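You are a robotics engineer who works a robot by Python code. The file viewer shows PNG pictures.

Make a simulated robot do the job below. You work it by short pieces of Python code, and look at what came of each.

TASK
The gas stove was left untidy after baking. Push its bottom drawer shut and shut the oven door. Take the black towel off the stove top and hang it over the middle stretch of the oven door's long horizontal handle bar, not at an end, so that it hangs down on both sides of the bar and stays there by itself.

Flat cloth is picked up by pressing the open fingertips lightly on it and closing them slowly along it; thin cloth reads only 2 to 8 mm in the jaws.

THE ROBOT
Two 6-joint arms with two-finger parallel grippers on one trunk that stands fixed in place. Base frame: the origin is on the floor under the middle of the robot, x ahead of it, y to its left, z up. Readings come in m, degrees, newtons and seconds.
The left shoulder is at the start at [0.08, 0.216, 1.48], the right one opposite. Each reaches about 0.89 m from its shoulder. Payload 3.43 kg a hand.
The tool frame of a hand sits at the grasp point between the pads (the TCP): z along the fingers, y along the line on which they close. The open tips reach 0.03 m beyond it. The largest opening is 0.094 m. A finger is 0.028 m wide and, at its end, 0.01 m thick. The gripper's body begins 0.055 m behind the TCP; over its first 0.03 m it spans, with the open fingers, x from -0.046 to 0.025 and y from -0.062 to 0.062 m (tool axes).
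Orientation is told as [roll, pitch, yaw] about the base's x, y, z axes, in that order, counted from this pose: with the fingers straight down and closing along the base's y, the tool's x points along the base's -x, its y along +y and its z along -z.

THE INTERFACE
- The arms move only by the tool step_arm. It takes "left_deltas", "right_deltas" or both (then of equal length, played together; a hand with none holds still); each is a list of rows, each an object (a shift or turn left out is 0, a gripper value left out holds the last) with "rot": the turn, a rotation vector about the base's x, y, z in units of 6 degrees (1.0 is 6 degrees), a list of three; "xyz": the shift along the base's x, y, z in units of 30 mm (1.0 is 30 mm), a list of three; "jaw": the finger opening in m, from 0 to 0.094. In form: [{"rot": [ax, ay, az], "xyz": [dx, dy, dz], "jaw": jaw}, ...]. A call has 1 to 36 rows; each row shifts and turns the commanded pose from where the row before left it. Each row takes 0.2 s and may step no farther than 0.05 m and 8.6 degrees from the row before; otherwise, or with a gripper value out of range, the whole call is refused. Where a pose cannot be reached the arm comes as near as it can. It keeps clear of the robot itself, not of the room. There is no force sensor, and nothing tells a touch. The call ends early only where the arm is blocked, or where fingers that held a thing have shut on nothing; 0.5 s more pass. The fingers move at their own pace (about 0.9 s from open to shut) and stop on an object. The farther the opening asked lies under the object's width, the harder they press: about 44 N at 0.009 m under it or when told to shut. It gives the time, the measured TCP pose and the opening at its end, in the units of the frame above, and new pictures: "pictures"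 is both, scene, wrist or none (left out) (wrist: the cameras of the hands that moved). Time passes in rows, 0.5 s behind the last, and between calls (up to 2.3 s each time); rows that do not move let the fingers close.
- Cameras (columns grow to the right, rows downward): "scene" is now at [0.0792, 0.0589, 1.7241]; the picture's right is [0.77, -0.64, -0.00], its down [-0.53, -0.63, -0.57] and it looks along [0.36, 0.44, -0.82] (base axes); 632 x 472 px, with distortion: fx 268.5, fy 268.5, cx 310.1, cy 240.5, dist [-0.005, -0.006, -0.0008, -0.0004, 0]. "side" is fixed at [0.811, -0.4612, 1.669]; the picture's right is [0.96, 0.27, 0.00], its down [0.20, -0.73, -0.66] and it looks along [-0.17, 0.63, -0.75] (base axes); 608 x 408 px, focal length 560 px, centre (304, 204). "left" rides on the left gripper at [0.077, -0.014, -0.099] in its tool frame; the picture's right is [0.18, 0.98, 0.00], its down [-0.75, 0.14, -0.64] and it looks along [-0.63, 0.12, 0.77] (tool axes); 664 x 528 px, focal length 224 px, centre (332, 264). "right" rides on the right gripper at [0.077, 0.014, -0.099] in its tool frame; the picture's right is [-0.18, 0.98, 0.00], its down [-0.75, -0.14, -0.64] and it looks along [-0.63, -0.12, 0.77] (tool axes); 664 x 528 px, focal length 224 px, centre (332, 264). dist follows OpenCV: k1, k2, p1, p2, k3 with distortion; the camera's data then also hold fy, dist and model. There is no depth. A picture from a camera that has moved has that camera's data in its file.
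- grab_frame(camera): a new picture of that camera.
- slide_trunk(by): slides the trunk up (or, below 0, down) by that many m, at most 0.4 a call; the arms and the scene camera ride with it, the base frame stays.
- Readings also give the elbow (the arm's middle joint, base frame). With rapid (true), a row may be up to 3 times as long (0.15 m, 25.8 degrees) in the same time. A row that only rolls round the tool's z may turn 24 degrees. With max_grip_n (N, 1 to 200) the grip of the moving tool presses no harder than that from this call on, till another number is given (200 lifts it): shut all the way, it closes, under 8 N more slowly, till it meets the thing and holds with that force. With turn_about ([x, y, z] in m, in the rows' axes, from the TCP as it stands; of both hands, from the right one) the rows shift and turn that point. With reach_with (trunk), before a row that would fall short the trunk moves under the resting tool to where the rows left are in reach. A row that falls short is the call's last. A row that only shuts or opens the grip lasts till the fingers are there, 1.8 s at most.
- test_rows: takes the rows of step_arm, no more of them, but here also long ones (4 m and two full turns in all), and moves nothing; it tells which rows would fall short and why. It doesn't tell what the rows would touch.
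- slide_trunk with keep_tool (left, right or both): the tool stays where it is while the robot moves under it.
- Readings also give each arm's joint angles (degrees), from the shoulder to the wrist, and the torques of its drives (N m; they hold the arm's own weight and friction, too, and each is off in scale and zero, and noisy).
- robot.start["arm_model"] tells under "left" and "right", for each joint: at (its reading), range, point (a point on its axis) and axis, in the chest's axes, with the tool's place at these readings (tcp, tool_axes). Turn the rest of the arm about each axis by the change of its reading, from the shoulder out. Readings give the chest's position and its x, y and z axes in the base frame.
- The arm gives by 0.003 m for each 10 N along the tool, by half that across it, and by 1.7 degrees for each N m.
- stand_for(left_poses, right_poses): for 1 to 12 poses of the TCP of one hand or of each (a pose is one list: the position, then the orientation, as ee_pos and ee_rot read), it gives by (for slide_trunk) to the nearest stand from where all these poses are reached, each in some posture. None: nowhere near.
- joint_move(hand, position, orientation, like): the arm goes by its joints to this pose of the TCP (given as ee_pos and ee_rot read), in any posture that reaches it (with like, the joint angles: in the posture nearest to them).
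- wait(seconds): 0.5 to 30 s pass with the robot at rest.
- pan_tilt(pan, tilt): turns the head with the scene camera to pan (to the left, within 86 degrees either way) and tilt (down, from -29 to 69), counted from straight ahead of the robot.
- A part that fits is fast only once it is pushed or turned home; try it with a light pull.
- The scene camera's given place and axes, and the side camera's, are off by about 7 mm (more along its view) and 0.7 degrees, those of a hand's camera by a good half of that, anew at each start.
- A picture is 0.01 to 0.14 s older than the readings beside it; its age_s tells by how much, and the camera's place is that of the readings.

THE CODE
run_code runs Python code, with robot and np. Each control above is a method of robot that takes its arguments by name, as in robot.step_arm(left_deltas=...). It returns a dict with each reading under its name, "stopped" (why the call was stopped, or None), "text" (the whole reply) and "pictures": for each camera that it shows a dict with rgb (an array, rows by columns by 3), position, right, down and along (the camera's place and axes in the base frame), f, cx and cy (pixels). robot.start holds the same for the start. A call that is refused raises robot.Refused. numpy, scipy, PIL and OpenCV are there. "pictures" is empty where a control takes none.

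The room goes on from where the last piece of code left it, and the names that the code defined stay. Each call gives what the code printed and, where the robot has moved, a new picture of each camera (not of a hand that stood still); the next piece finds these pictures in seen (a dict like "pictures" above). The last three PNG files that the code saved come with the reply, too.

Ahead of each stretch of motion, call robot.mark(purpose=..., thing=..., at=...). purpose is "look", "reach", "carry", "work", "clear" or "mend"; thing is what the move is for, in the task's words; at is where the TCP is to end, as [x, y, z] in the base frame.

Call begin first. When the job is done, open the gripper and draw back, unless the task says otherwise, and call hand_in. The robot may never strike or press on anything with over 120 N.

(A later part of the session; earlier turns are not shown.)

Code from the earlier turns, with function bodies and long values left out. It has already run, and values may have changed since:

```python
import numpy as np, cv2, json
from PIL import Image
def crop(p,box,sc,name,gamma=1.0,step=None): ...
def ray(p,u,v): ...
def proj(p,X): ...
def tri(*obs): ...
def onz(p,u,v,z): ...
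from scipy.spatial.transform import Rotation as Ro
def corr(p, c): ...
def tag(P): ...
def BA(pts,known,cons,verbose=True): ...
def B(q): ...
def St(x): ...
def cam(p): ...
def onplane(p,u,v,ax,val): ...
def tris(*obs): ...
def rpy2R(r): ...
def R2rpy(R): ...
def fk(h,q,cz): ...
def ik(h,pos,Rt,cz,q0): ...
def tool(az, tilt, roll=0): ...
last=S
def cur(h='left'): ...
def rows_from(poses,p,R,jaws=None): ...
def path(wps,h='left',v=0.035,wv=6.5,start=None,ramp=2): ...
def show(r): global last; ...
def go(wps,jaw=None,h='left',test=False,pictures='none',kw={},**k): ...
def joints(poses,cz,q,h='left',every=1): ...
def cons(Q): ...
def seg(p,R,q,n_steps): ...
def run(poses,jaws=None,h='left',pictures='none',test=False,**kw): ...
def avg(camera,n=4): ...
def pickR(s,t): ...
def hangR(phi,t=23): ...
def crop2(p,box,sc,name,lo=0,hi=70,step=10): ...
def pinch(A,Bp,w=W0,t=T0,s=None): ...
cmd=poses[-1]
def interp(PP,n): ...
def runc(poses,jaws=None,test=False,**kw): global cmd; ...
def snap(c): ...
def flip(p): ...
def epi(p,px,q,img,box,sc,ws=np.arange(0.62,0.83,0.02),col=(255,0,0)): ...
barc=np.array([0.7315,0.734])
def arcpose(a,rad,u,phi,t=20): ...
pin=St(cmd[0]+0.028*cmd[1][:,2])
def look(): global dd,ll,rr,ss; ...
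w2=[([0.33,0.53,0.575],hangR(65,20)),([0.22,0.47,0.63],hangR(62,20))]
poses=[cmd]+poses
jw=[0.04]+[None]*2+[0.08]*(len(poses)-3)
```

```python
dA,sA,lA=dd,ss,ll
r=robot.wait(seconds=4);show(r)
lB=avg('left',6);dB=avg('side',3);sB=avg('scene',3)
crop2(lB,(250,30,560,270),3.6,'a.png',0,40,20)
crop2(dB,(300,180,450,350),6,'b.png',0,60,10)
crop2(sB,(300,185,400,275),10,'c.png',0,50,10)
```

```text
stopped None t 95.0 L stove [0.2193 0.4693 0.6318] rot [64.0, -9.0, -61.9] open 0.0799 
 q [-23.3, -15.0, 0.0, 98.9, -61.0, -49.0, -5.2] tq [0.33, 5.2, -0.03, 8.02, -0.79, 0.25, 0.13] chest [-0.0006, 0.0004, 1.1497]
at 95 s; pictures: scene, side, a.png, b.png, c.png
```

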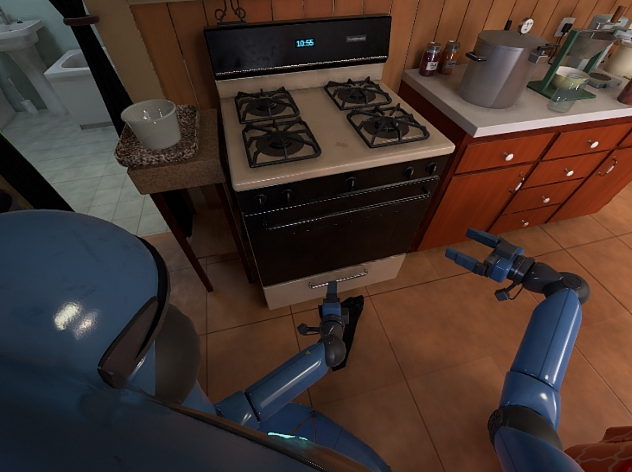

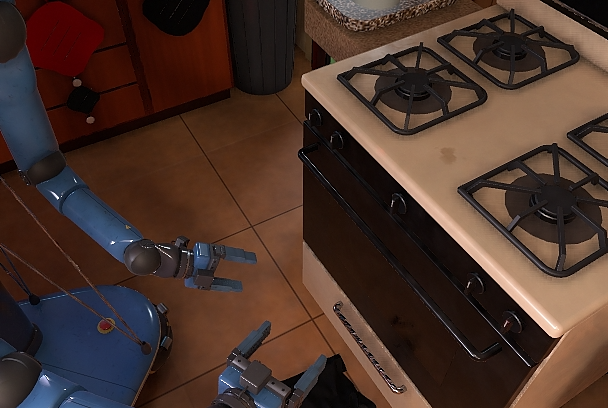

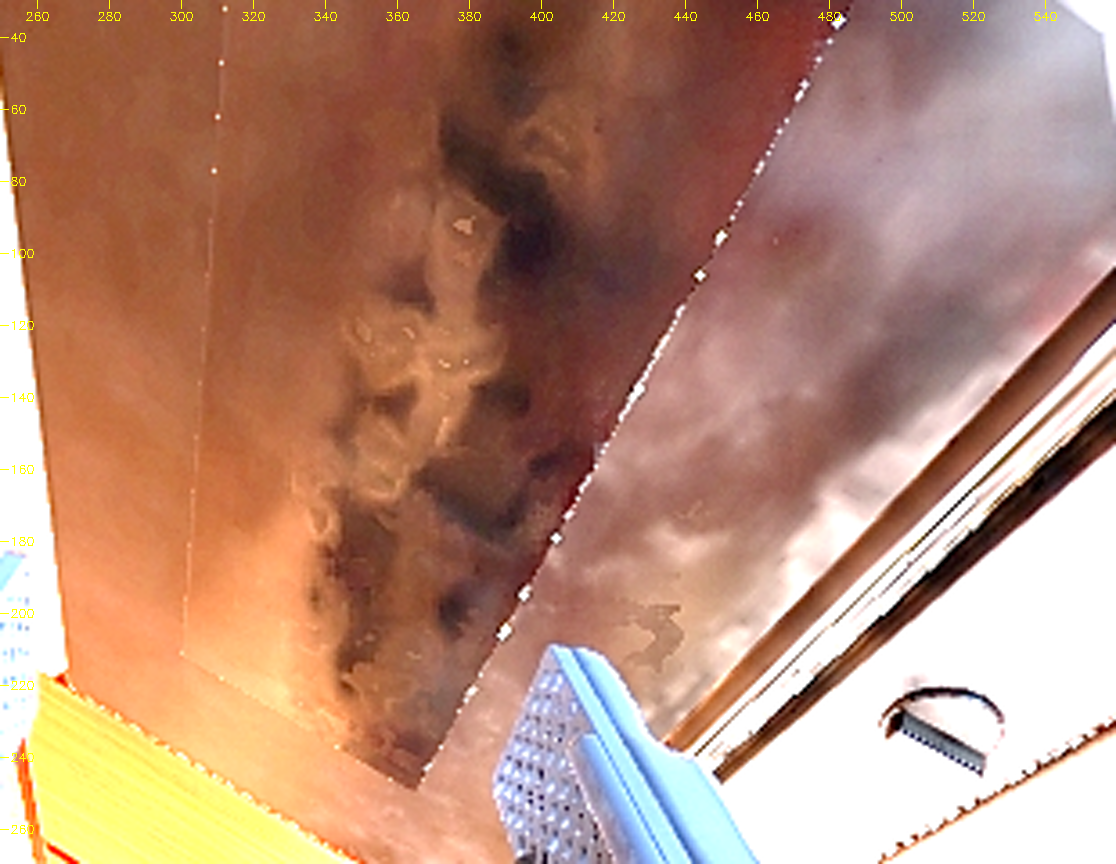

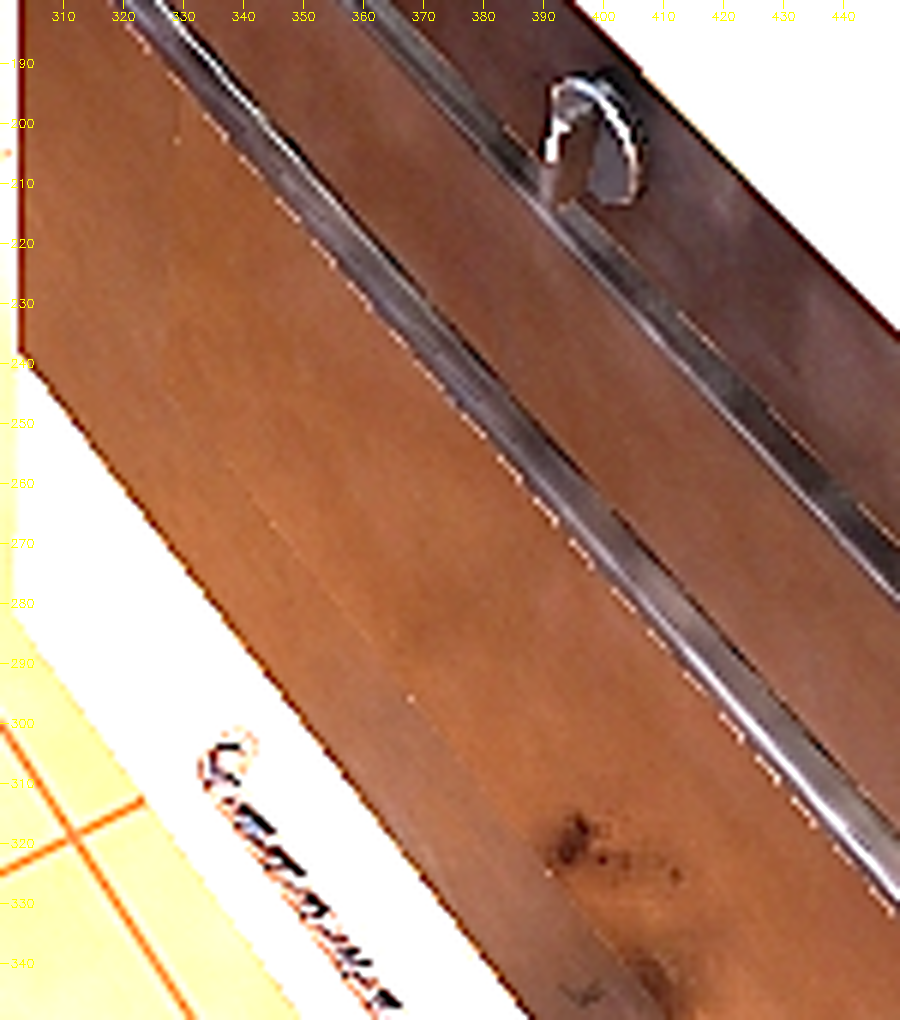

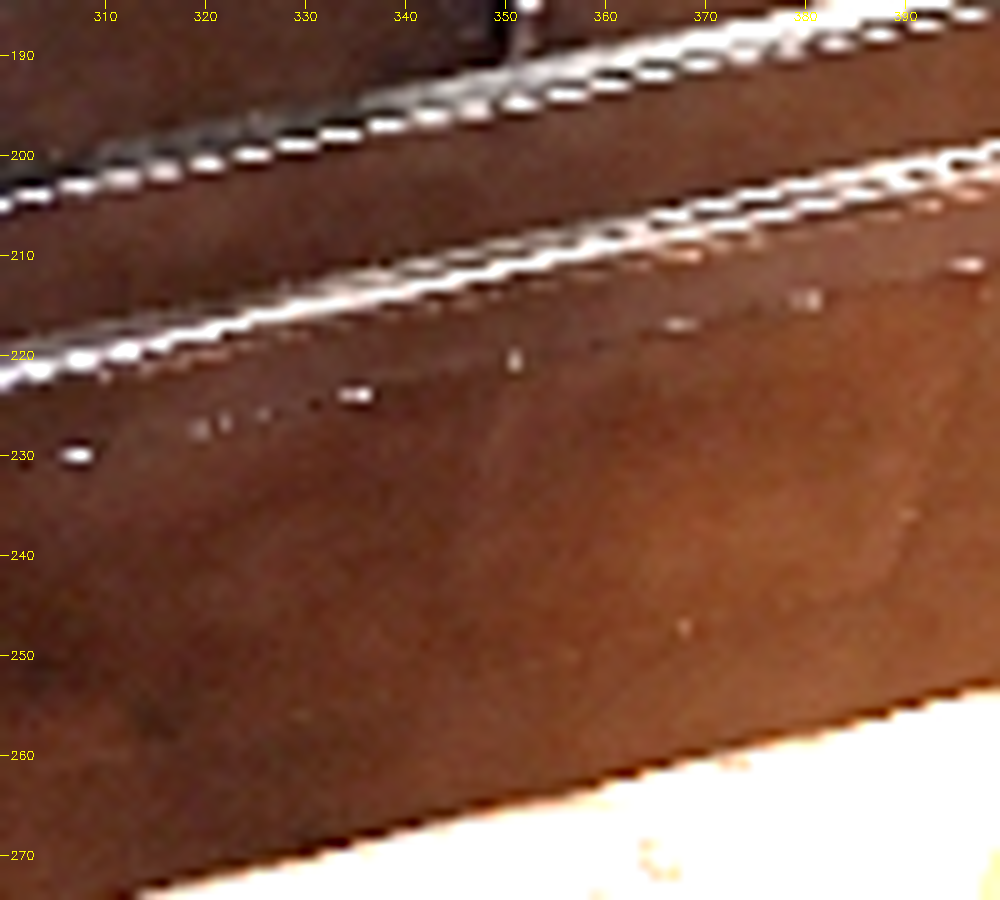

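```python
crop2(sB,(300,280,390,385),10,'a.png',0,60,10)
crop2(dB,(250,330,400,408),7,'b.png',0,60,10)
crop2(lA,(250,30,560,270),3.6,'c.png',0,40,20)
for px in [(362,296),(347,298),(345,368),(333,371),(356,325)]: print(px,onplane(sB,*px,2,0.01))
for px in [(338,354),(375,405),(285,378)]: print(px,onplane(dB,*px,2,0.01))
print('front lengths at release',onplane(sA,346,264,1,0.71),onplane(sA,328,262,1,0.71),onplane(sA,364,255,1,0.71),onplane(sA,338,251,1,0.72),onplane(sA,338,251,1,0.75))
```

```text
(362, 296) [0.5237 0.7374 0.01  ]
(347, 298) [0.4363 0.7488 0.01  ]
(345, 368) [0.2957 0.3991 0.01  ]
(333, 371) [0.2355 0.402  0.01  ]
(356, 325) [0.4266 0.5858 0.01  ]
(338, 354) [0.2631 0.7473 0.01  ]
(375, 405) [0.4573 0.751  0.01  ]
(285, 378) [0.2448 0.5634 0.01  ]
front lengths at release [0.3728 0.71   0.429 ] [0.2876 0.71   0.477 ] [0.4519 0.71   0.4662] [0.3318 0.72   0.5247] [0.3456 0.75   0.4822]
at 95 s; pictures: a.png, b.png, c.png
```

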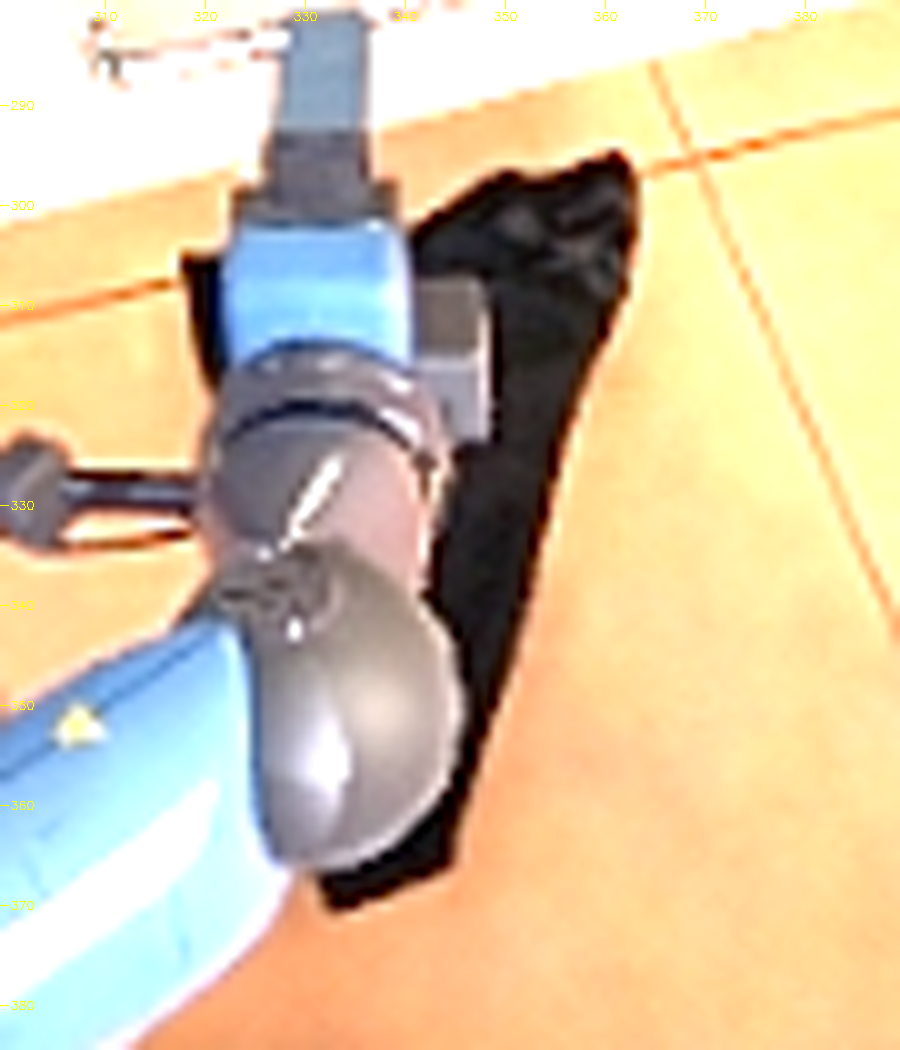

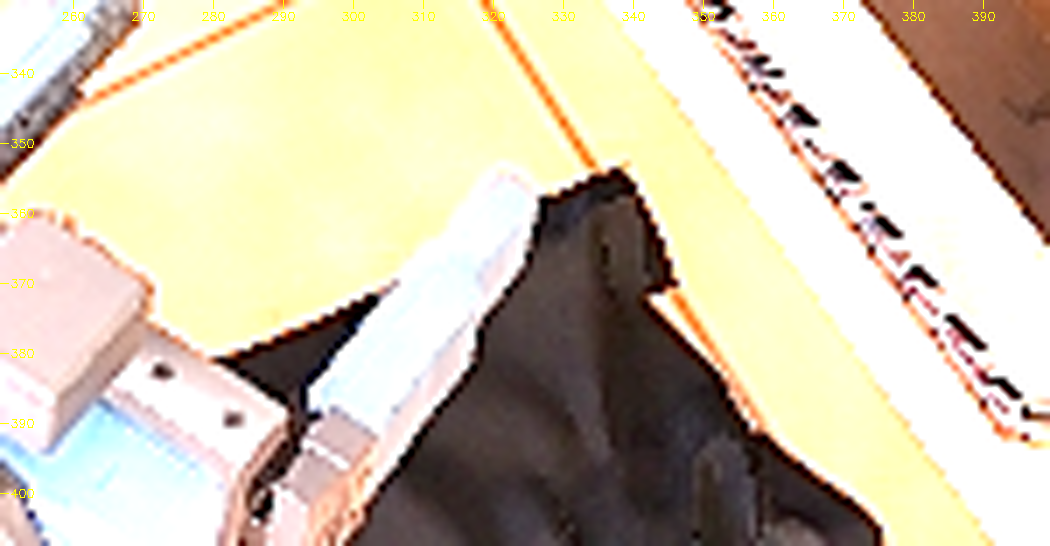

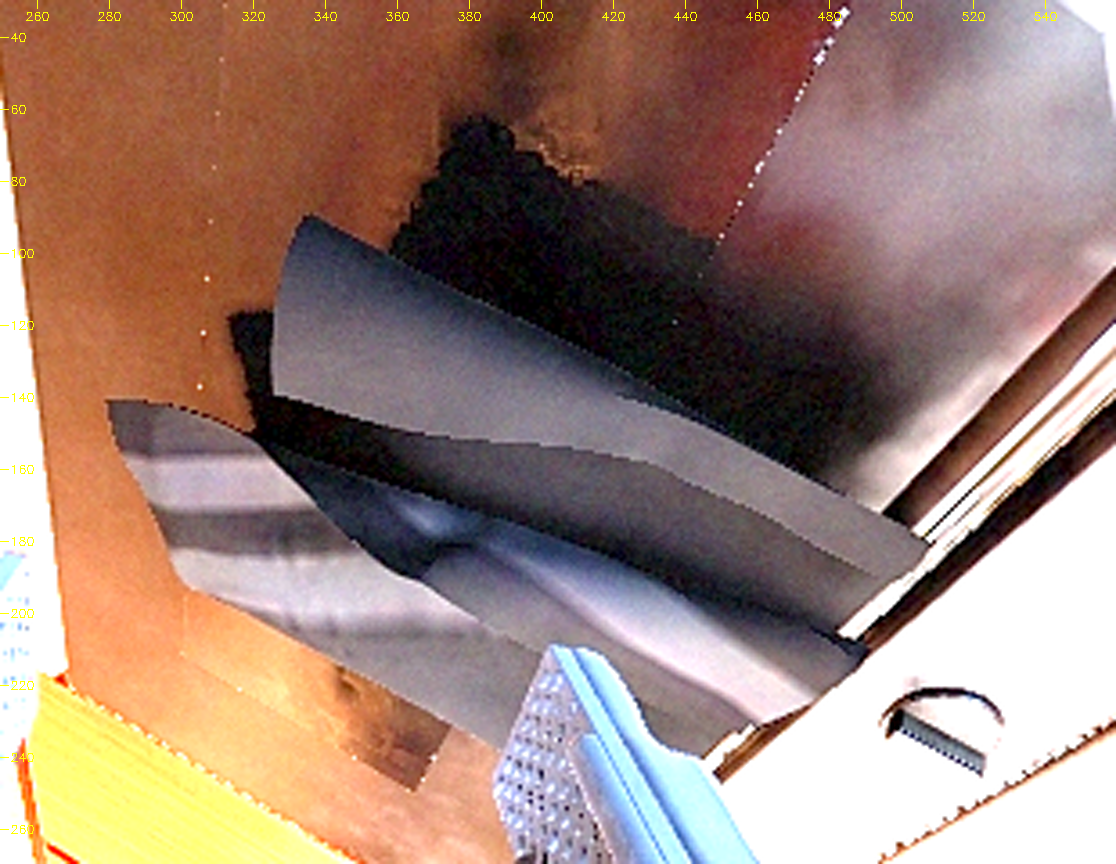

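```python
Rg=hangR(0,8)
print(robot.stand_for(left_poses=[list(B([0.27,0.43,z]))+list(R2rpy(Rg)) for z in (0.03,0.2)])['text'])
for cz in (0.68,0.72):
    for t in (0,8,15):
        print(cz,t,end=' ');joints([(B([0.27,0.43,0.03]),hangR(0,t))],cz,[-15,20,0,60,0,-70,-60])
poses,p,R=path([([0.25,0.43,0.66],Rg)],start=cmd,wv=7);runc(poses,test=True);q=joints(poses,1.149,last['left_joint angles'],every=3)
```

```text
by: None
0.68 0 0 [0.27 0.43 0.03] [-12.  13.   0.  65.   0. -78. -31.] 0.0 elb [0.01 0.27 0.34] wr [0.27 0.43 0.23]
0.68 8 0 [0.27 0.43 0.03] [-10.   9.   0.  71.   5. -73. -35.] 0.0 elb [-0.01  0.26  0.33] wr [0.24 0.43 0.23]
0.68 15 0 [0.27 0.43 0.03] [ -8.   6.   0.  74.   9. -67. -38.] 0.0 elb [-0.03  0.25  0.32] wr [0.22 0.43 0.23]
0.72 0 0 [0.27 0.43 0.03] [-12.  16.   0.  53.   0. -69. -31.] 0.0 elb [0.03 0.28 0.38] wr [0.27 0.43 0.23]
0.72 8 0 [0.27 0.43 0.03] [-10.  12.   0.  59.   5. -64. -35.] 0.0 elb [0.   0.27 0.37] wr [0.24 0.43 0.23]
0.72 15 0 [0.27 0.43 0.03] [ -8.   8.   0.  63.  10. -59. -40.] 0.0 elb [-0.02  0.26  0.37] wr [0.22 0.43 0.23]
12 every row is in reach
0 [0.221 0.469 0.631] [-23. -15.   0. 100. -57. -51.  -8.] 0.0 elb [-0.14  0.19  0.79] wr [0.15 0.3  0.73]
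3 [0.229 0.458 0.639] [-20. -11.   0. 107. -33. -64. -25.] 0.0 elb [-0.12  0.2   0.79] wr [0.17 0.32 0.78]
6 [0.238 0.446 0.648] [-15.  -5.   0. 110. -15. -82. -33.] 0.0 elb [-0.09  0.21  0.78] wr [0.19 0.36 0.83]
9 [0.247 0.434 0.657] [-10.   3.   0. 107.   0. -98. -35.] 0.0 elb [-0.05  0.24  0.79] wr [0.21 0.41 0.86]
11 [0.25 0.43 0.66] [  -8.    5.    0.  104.    5. -103.  -34.] 0.0 elb [-0.03  0.25  0.79] wr [0.22 0.43 0.86]
at 95 s; pictures: scene, side
```

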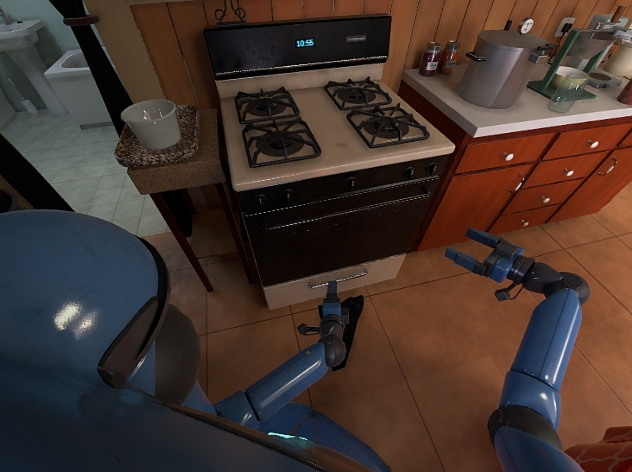

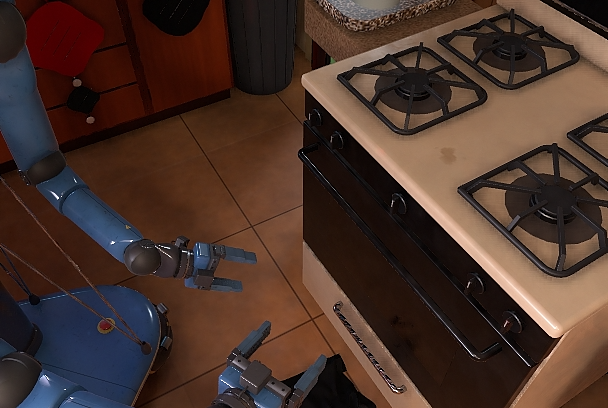

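```python
def sf(plist,h='left'):
    return robot.stand_for(**{h+'_poses':[list(B(p))+list(R2rpy(R)) for p,R in plist]})['text']
for z in (0.03,0.06,0.12,0.2):
    print(z,[sf([([0.27,0.43,z],hangR(0,t))]) for t in (0,8,20)],'right',[sf([([0.27,0.43,z],tool(5,t))],'right') for t in (10,25)])
```

```text
0.03 ['by: None', 'by: None', 'by: -0.4'] right ['by: None', 'by: None']
0.06 ['by: -0.4', 'by: -0.4', 'by: -0.4'] right ['by: None', 'by: None']
0.12 ['by: -0.4', 'by: -0.4', 'by: -0.4'] right ['by: None', 'by: None']
0.2 ['by: -0.4', 'by: -0.4', 'by: -0.4'] right ['by: -0.4', 'by: -0.4']
at 95 s; pictures: scene, side
```

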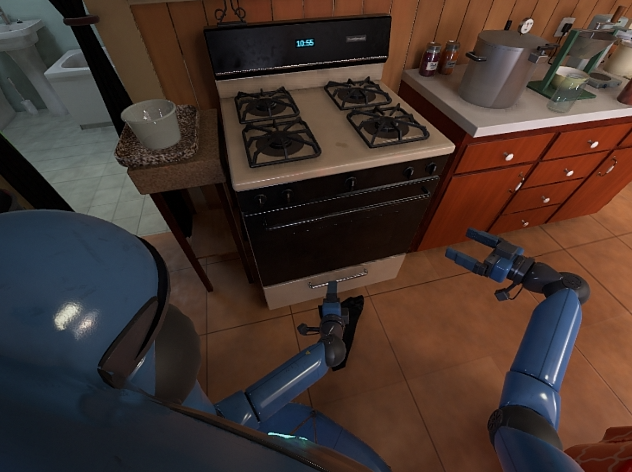

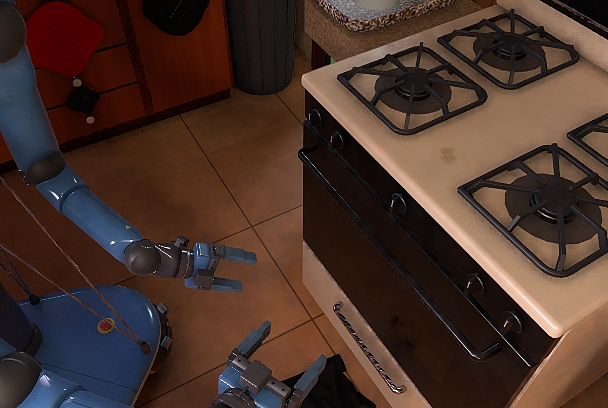

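```python
Rg=hangR(0,8)
poses,p,R=path([([0.235,0.44,0.62],Rg)],start=cmd,wv=7)
robot.mark(purpose='mend',thing='black towel, fallen to the floor',at=list(B([0.235,0.44,0.22])))
r=runc(poses)
lF0=avg('left',2)
r=robot.slide_trunk(by=-0.4);show(r);cmd=cur()
lF1=avg('left',4);sF1=avg('scene',4);dF1=avg('side',3)
crop2(lF0,(240,0,500,200),4,'a.png',0,60,20)
crop2(lF1,(164,0,664,300),2.2,'b.png',0,60,20)
crop2(sF1,(290,240,430,380),7,'c.png',0,60,10)
```

```text
stopped None t 97.7 L stove [0.2354 0.4389 0.6199] rot [0.2, -8.2, -43.7] open 0.0799 
 q [-5.9, 2.8, 0.0, 99.9, 4.9, -96.1, -37.1] tq [0.41, 10.91, -0.26, 7.24, 0.05, -0.01, 0.17] chest [-0.0004, 0.0004, 1.1497]
aim [0.235 0.44  0.62 ]
stopped None t 102.9 L stove [0.2357 0.4397 0.2215] rot [0.3, -8.2, -43.7] open 0.0799 
 q [-6.0, 2.9, 0.0, 100.0, 4.8, -96.2, -37.0] tq [0.52, 10.88, -0.06, 7.15, 0.1, 0.19, 0.14] chest [0.0011, 0.0003, 0.7494]
at 103 s; pictures: scene, right, left, side, a.png, b.png, c.png
```

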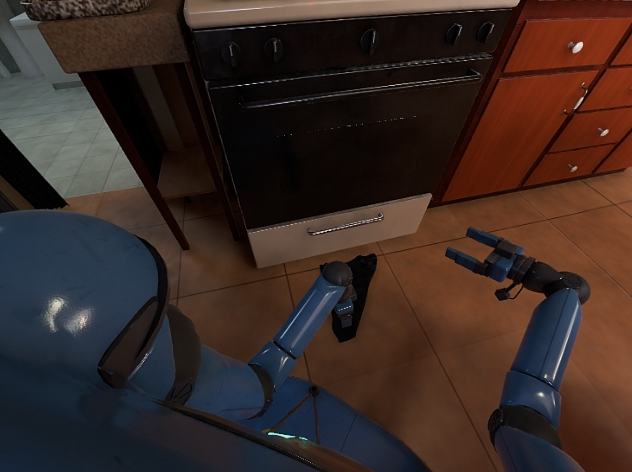

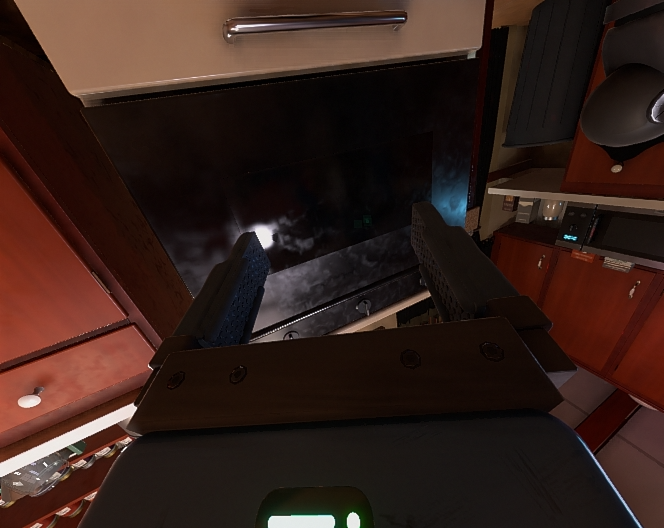

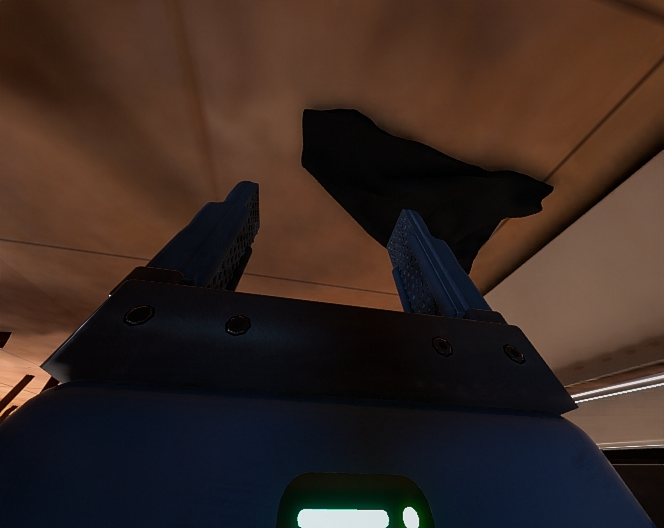

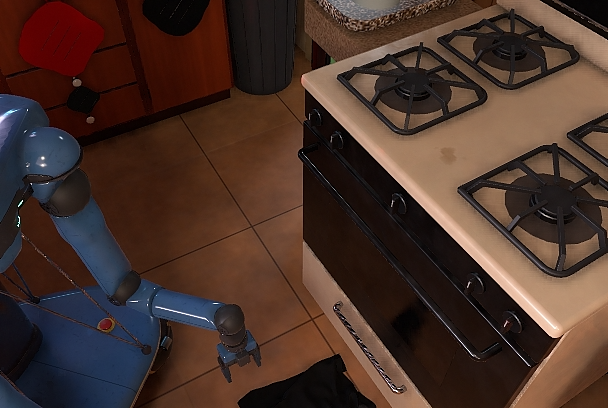

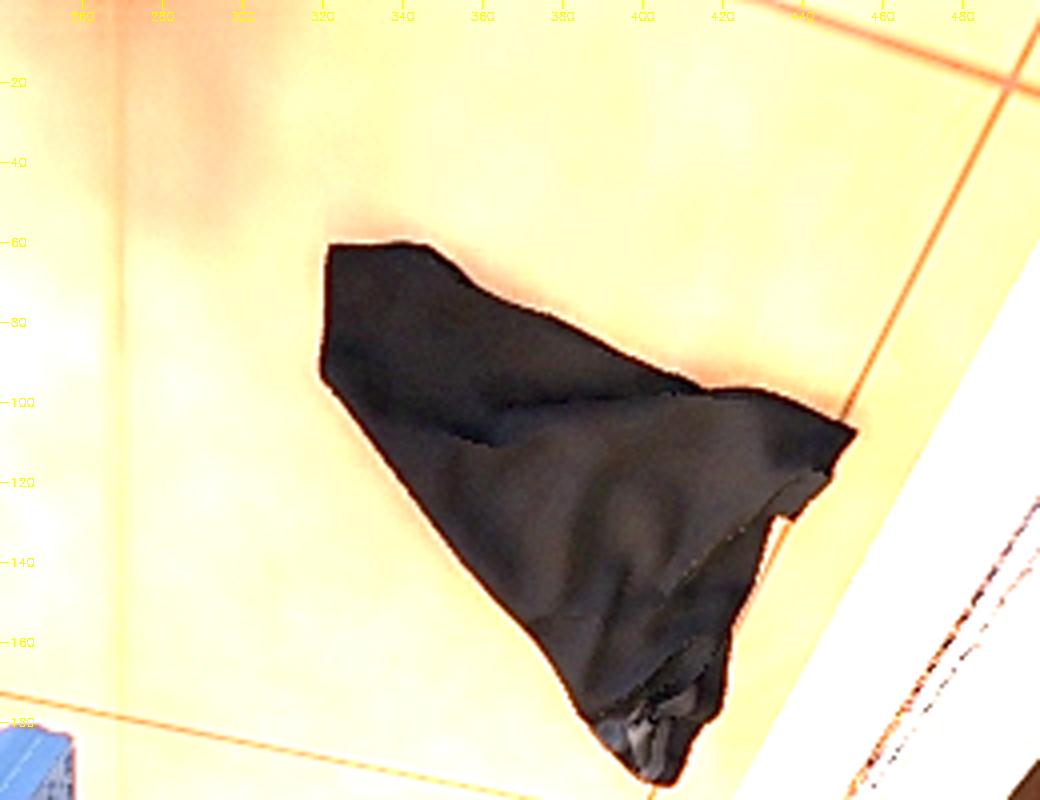

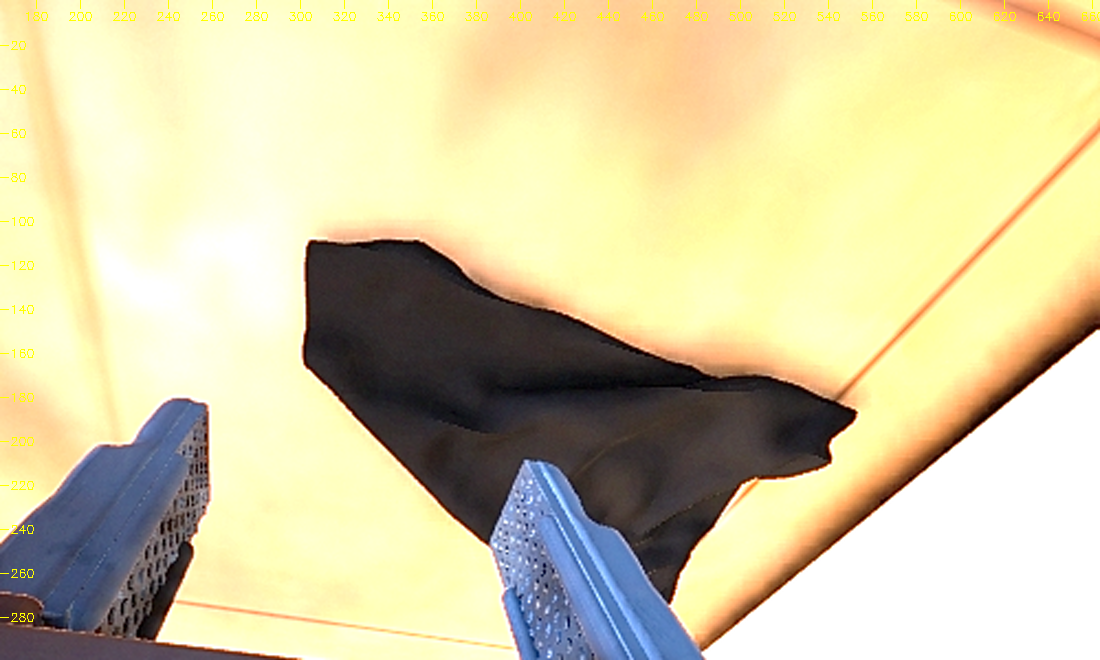

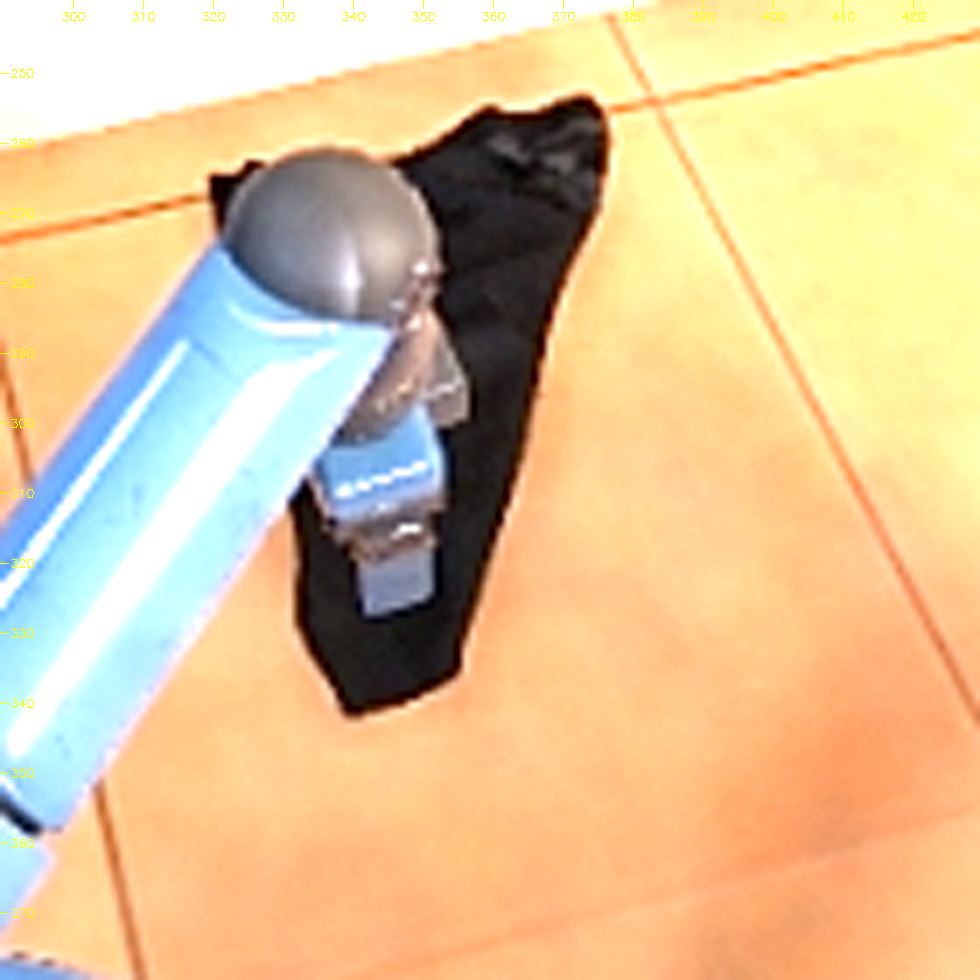

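```python
crop2(dF1,(220,340,390,408),6.5,'a.png',0,50,10)
crop2(lF1,(285,90,425,230),7.5,'b.png',3,25,10)
print('A',tris((lF1,304,109),(lF0,321.5,60.5),(sF1,339.5,342),(dF1,237,402)))
print('B',tris((lF1,302,164),(lF0,319.5,92),(sF1,355,335.5)))
print('C',tris((lF1,354,109),(lF0,346,60.5),(sF1,332,328),(dF1,250,391)))
print('D',tris((lF1,553,187),(lF0,454,107),(sF1,319.5,264.5),(dF1,338,353.5)))
print('tile',tris((lF0,492,20),(dF1,312,319)))
```

```text
A (array([0.2344, 0.4043, 0.0064]), [0.002, 0.0011, 0.002, 0.0013])
B (array([0.2943, 0.4085, 0.0132]), [0.0013, 0.0032, 0.0039])
C (array([0.2242, 0.4582, 0.0093]), [0.0031, 0.0017, 0.0027, 0.0062])
D (array([0.2616, 0.7492, 0.0144]), [0.0019, 0.002, 0.0017, 0.0026])
tile (array([ 0.1081,  0.747 , -0.0005]), [0.0009, 0.0009])
at 103 s; pictures: a.png, b.png
```

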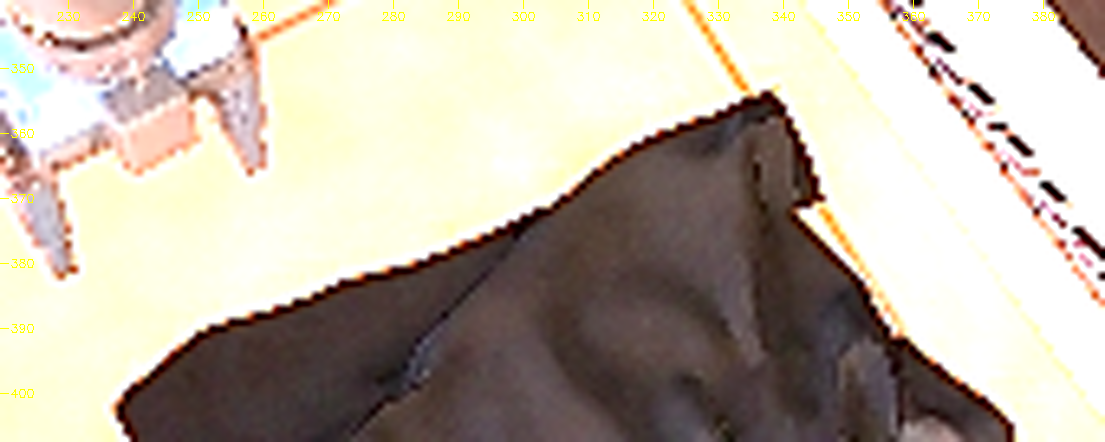

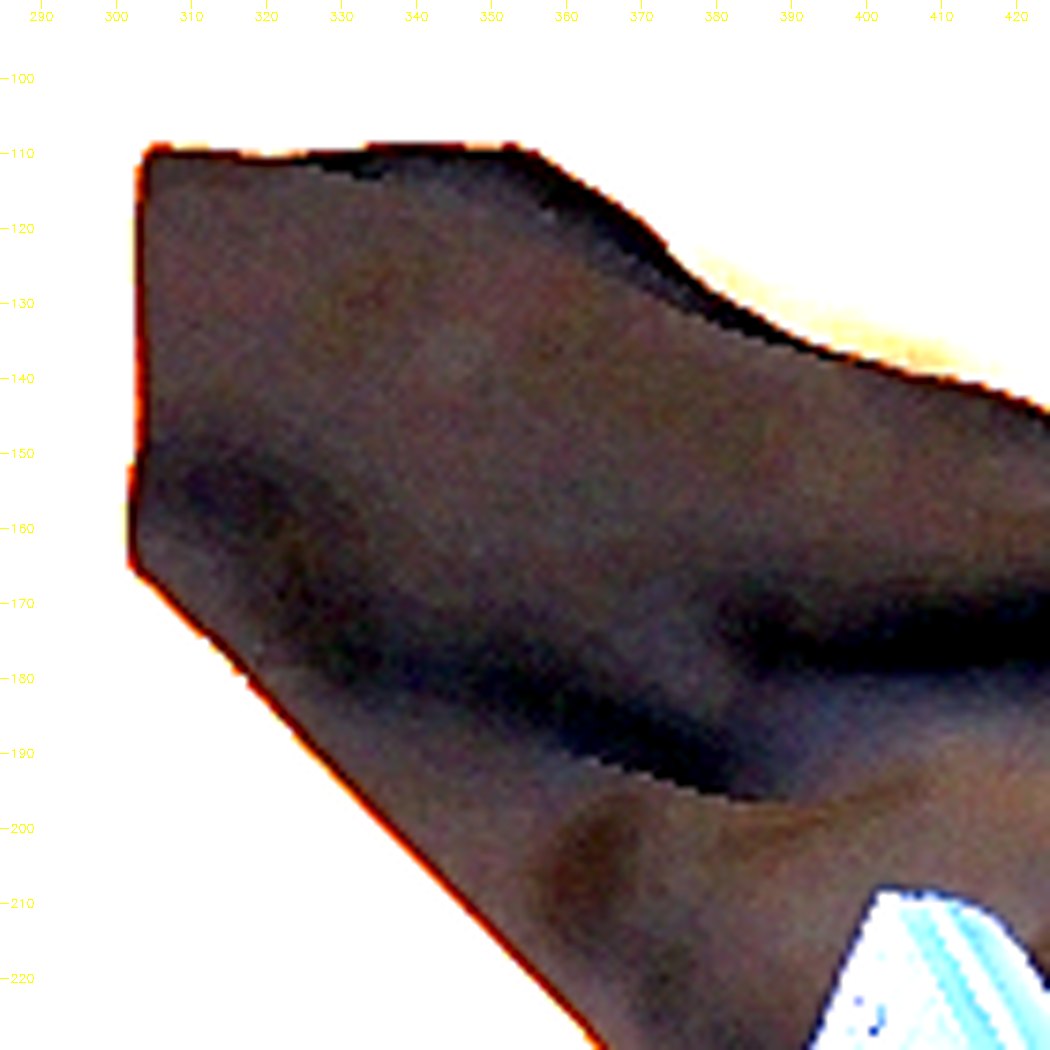

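```python
def yawR(R,deg): return Ro.from_euler('z',deg,degrees=True).as_matrix()@R
Rg2=yawR(hangR(0,0),-28)
dv=np.array([np.cos(np.radians(62)),np.sin(np.radians(62)),0]);A_=np.array([0.2344,0.4043,0])
ctr=A_+[0.005,0,0]+0.038*dv
poses,p,R=path([(list(ctr+[0,0,0.075]),Rg2)],start=cmd,v=0.035)
runc(poses+[(B(ctr+[0,0,0.029]),Rg2)],test=True)
robot.mark(purpose='mend',thing='black towel, its corner on the floor',at=list(B(ctr+[0,0,0.03])))
r=runc(poses,[0.05]*len(poses))
lF2=avg('left',4);box=(200,60,520,300);crop2(lF2,box,3.5,'a.png',0,40,20)
im=np.array(Image.open('a.png'))
for sy in (1,-1):
    c=np.array([B(ctr+[0,0,0.033])+Rg2@np.array([x,sy*y,0.03]) for x,y in [(0.014,0.025),(0.014,0.035),(-0.014,0.035),(-0.014,0.025)]])
    uv=((proj(cam(lF2),c)-box[:2]+.5)*3.5).astype(np.int32);cv2.polylines(im,[uv],True,(0,255,0),1)
Image.fromarray(im).save('a.png')
```

```text
8 every row is in reach
stopped None t 104.8 L stove [0.2568 0.4367 0.0746] rot [0.2, -0.1, -71.4] open 0.0502 
 q [-10.4, 13.3, 0.0, 60.2, 0.0, -73.2, -61.0] tq [0.88, 12.67, -0.07, 6.11, 0.03, 0.03, 0.15] chest [0.0011, 0.0003, 0.7494]
aim [0.2572 0.4379 0.075 ]
at 105 s; pictures: scene, left, side, a.png
```

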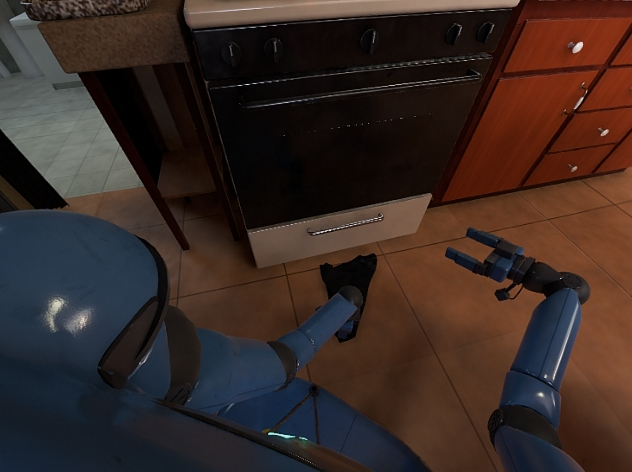

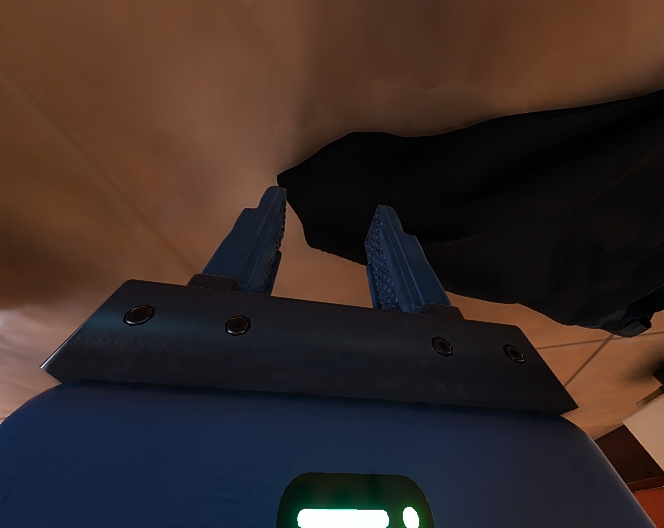

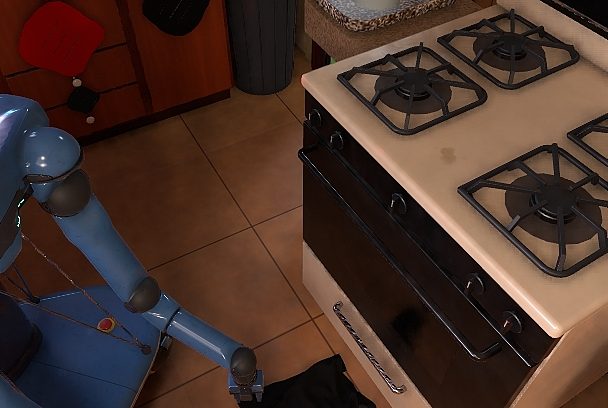

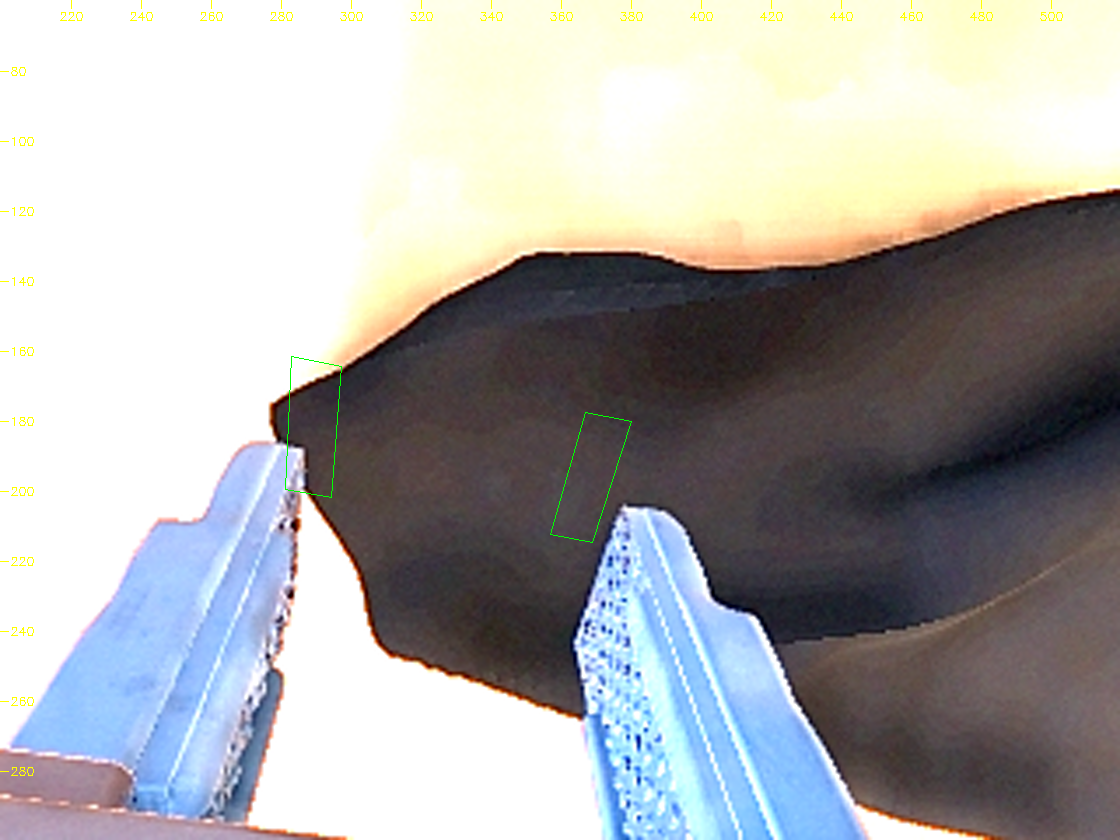

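```python
poses=[(B(ctr+[0,0,z]),Rg2) for z in (0.058,0.044,0.036,0.032,0.0295)]
jw=[None]*5+[0.04,0.03,0.02,0.0]
poses+=[poses[-1]]*4
r=runc(poses,jw)
lF3=avg('left',3);crop2(lF3,(200,60,520,300),3.5,'a.png',0,40,20)
```

```text
stopped None t 112.4 L stove [0.2572 0.4368 0.0319] rot [-0.1, 0.0, -71.3] open 0.0031 
 q [-10.3, 19.0, 0.0, 42.9, 0.2, -62.1, -61.1] tq [0.6, 11.54, -0.03, 4.04, -0.01, 0.78, 0.15] chest [-0.0007, 0.0001, 0.7482]
aim [0.2572 0.4379 0.0295]
at 112 s; pictures: scene, left, side, a.png
```

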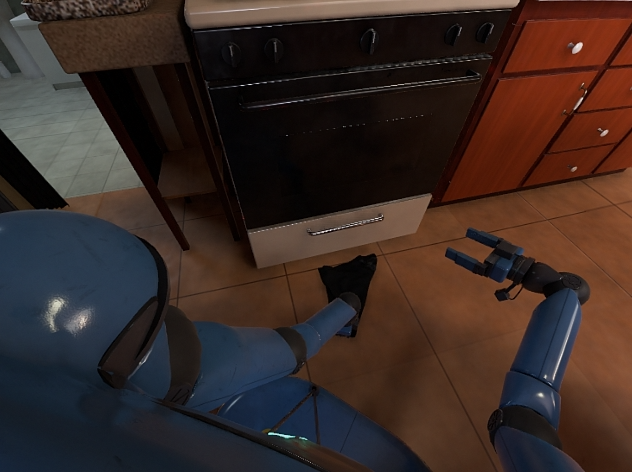

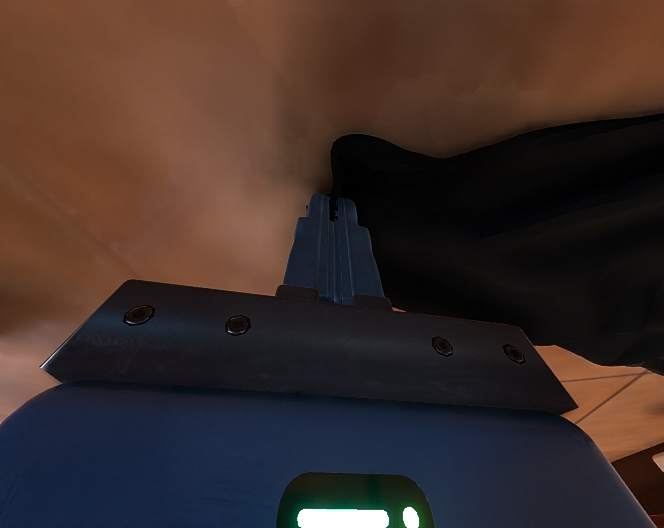

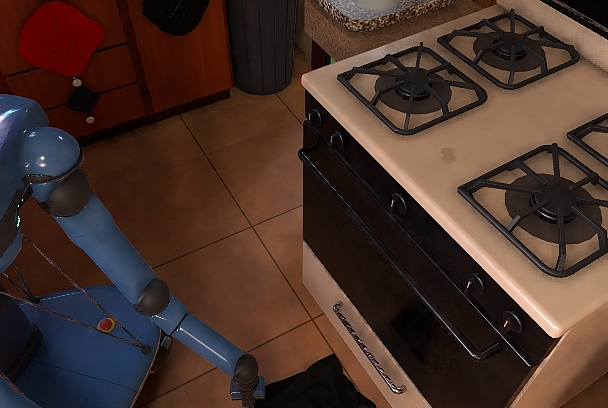

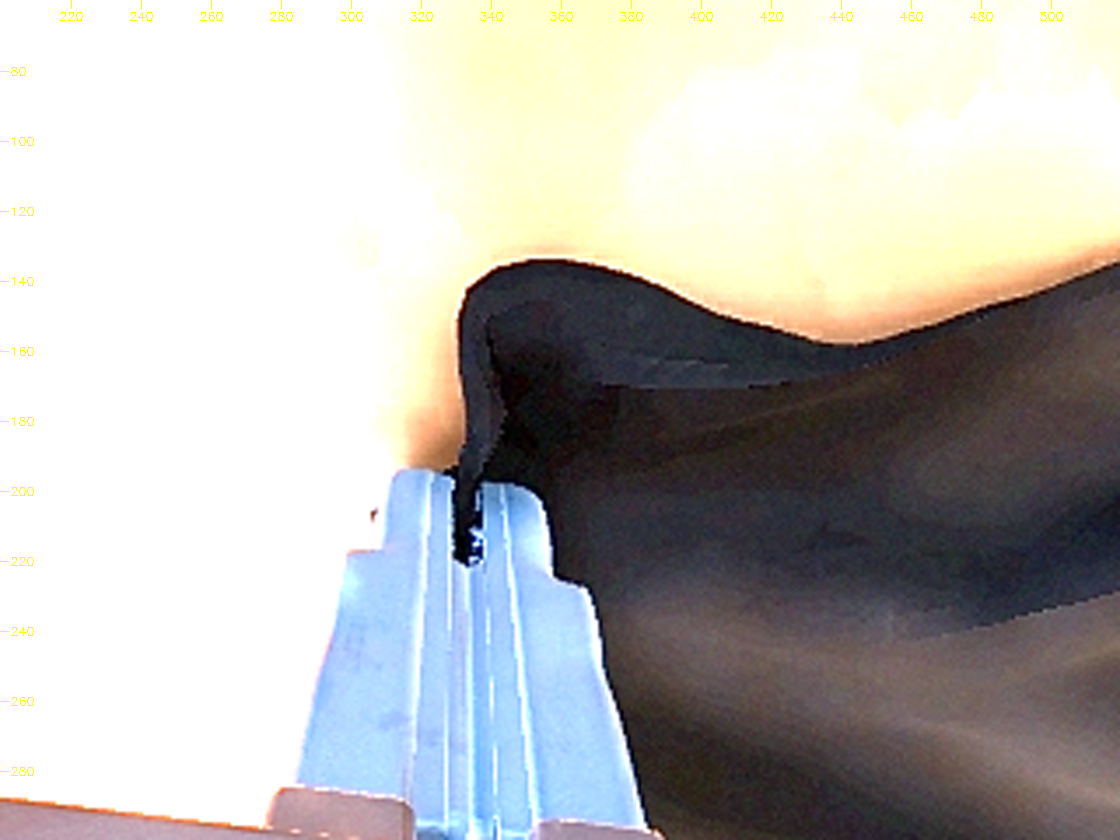

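```python
w2=[([0.262,0.45,0.12],yawR(hangR(5,2),-25)),([0.29,0.54,0.40],yawR(hangR(28,10),-12)),([0.27,0.58,0.76],hangR(62,20))]
poses,p,R=path(w2,start=cmd,v=0.028,ramp=3);runc(poses,test=True);q=joints(poses,0.749,last['left_joint angles'],every=4)
ps=[(B([0.255,0.62,1.3]),hangR(85,20)),(B([0.255,0.73,1.3]),hangR(80,20)),(B([0.255,0.8,1.2]),hangR(65,20)),(B([0.26,0.8,1.08]),hangR(55,20)),(B([0.39,0.65,1.02]),hangR(55,20))]+[(B(a),b) for a,b in [arcpose(45,0.27,0.39,55),arcpose(90,0.265,0.39,55),arcpose(130,0.26,0.38,60),arcpose(168,0.26,0.38,70)]]
q=joints(ps,1.0,q)
```

```text
30 every row is in reach
0 [0.258 0.439 0.036] [-10.  18.   0.  46.  -0. -63. -61.] 0.0 elb [0.03 0.29 0.42] wr [0.26 0.44 0.24]
4 [0.262 0.451 0.126] [-10.   9.   0.  75.  -1. -79. -58.] 0.0 elb [-0.01  0.26  0.4 ] wr [0.25 0.44 0.33]
8 [0.274 0.484 0.231] [ -9.   8.   0.  95.  -4. -88. -56.] 0.0 elb [-0.02  0.26  0.4 ] wr [0.24 0.44 0.43]
12 [0.287 0.523 0.335] [ -7.  12.   0. 106.  -8. -96. -56.] 0.0 elb [0.   0.28 0.4 ] wr [0.24 0.45 0.52]
16 [0.29  0.547 0.442] [  -7.   18.    0.  116.  -13. -103.  -57.] 0.0 elb [0.03 0.3  0.42] wr [0.23 0.45 0.61]
20 [0.287 0.564 0.551] [  -8.   27.    0.  123.  -20. -108.  -63.] 0.0 elb [0.07 0.33 0.44] wr [0.22 0.44 0.7 ]
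24 [0.281 0.576 0.662] [  -8.   37.    0.  127.  -27. -112.  -70.] 0.0 elb [0.11 0.35 0.48] wr [0.21 0.42 0.78]
28 [0.271 0.58  0.753] [  -9.   47.    0.  128.  -32. -113.  -77.] 0.0 elb [0.15 0.38 0.53] wr [0.2  0.41 0.85]
29 [0.27 0.58 0.76] [  -9.   48.    0.  128.  -32. -113.  -78.] 0.0 elb [0.15 0.38 0.54] wr [0.2  0.41 0.85]
0 [0.255 0.62  1.3  ] [  -5.   84.    0.  105.  -32. -102.  -93.] 0.0 elb [0.2  0.44 1.  ] wr [0.18 0.43 1.32]
1 [0.255 0.73  1.3  ] [  7.  87.   0.  88. -19. -95. -85.] 0.0 elb [0.14 0.49 1.02] wr [0.18 0.54 1.33]
2 [0.255 0.8   1.2  ] [ 13.  83.   0.  79. -11. -96. -77.] 0.0 elb [0.11 0.51 0.99] wr [0.18 0.63 1.28]
3 [0.26 0.8  1.08] [ 14.  70.   0.  86.  -8. -99. -73.] 0.0 elb [0.1  0.51 0.91] wr [0.19 0.64 1.19]
4 [0.39 0.65 1.02] [  -9.   61.    0.   95.  -27. -102.  -64.] 0.0 elb [0.19 0.4  0.86] wr [0.32 0.49 1.13]
5 [0.38  0.519 0.94 ] [ -23.   44.    0.  115.  -39. -107.  -61.] 0.0 elb [0.17 0.31 0.77] wr [0.31 0.36 1.05]
6 [0.38  0.445 0.749] [-33.  19.   0. 115. -44. -91. -40.] 0.0 elb [0.06 0.24 0.67] wr [0.31 0.29 0.86]
7 [0.37 0.51 0.58] [-25.   9.   0.  93. -49. -62. -22.] 0.0 elb [-0.    0.24  0.65] wr [0.3  0.34 0.68]
8 [0.37  0.653 0.489] [-10.  23.   0.  50. -81. -33.   9.] 0.0 elb [0.06 0.31 0.68] wr [0.3  0.47 0.55]
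at 112 s; pictures: scene, side
```

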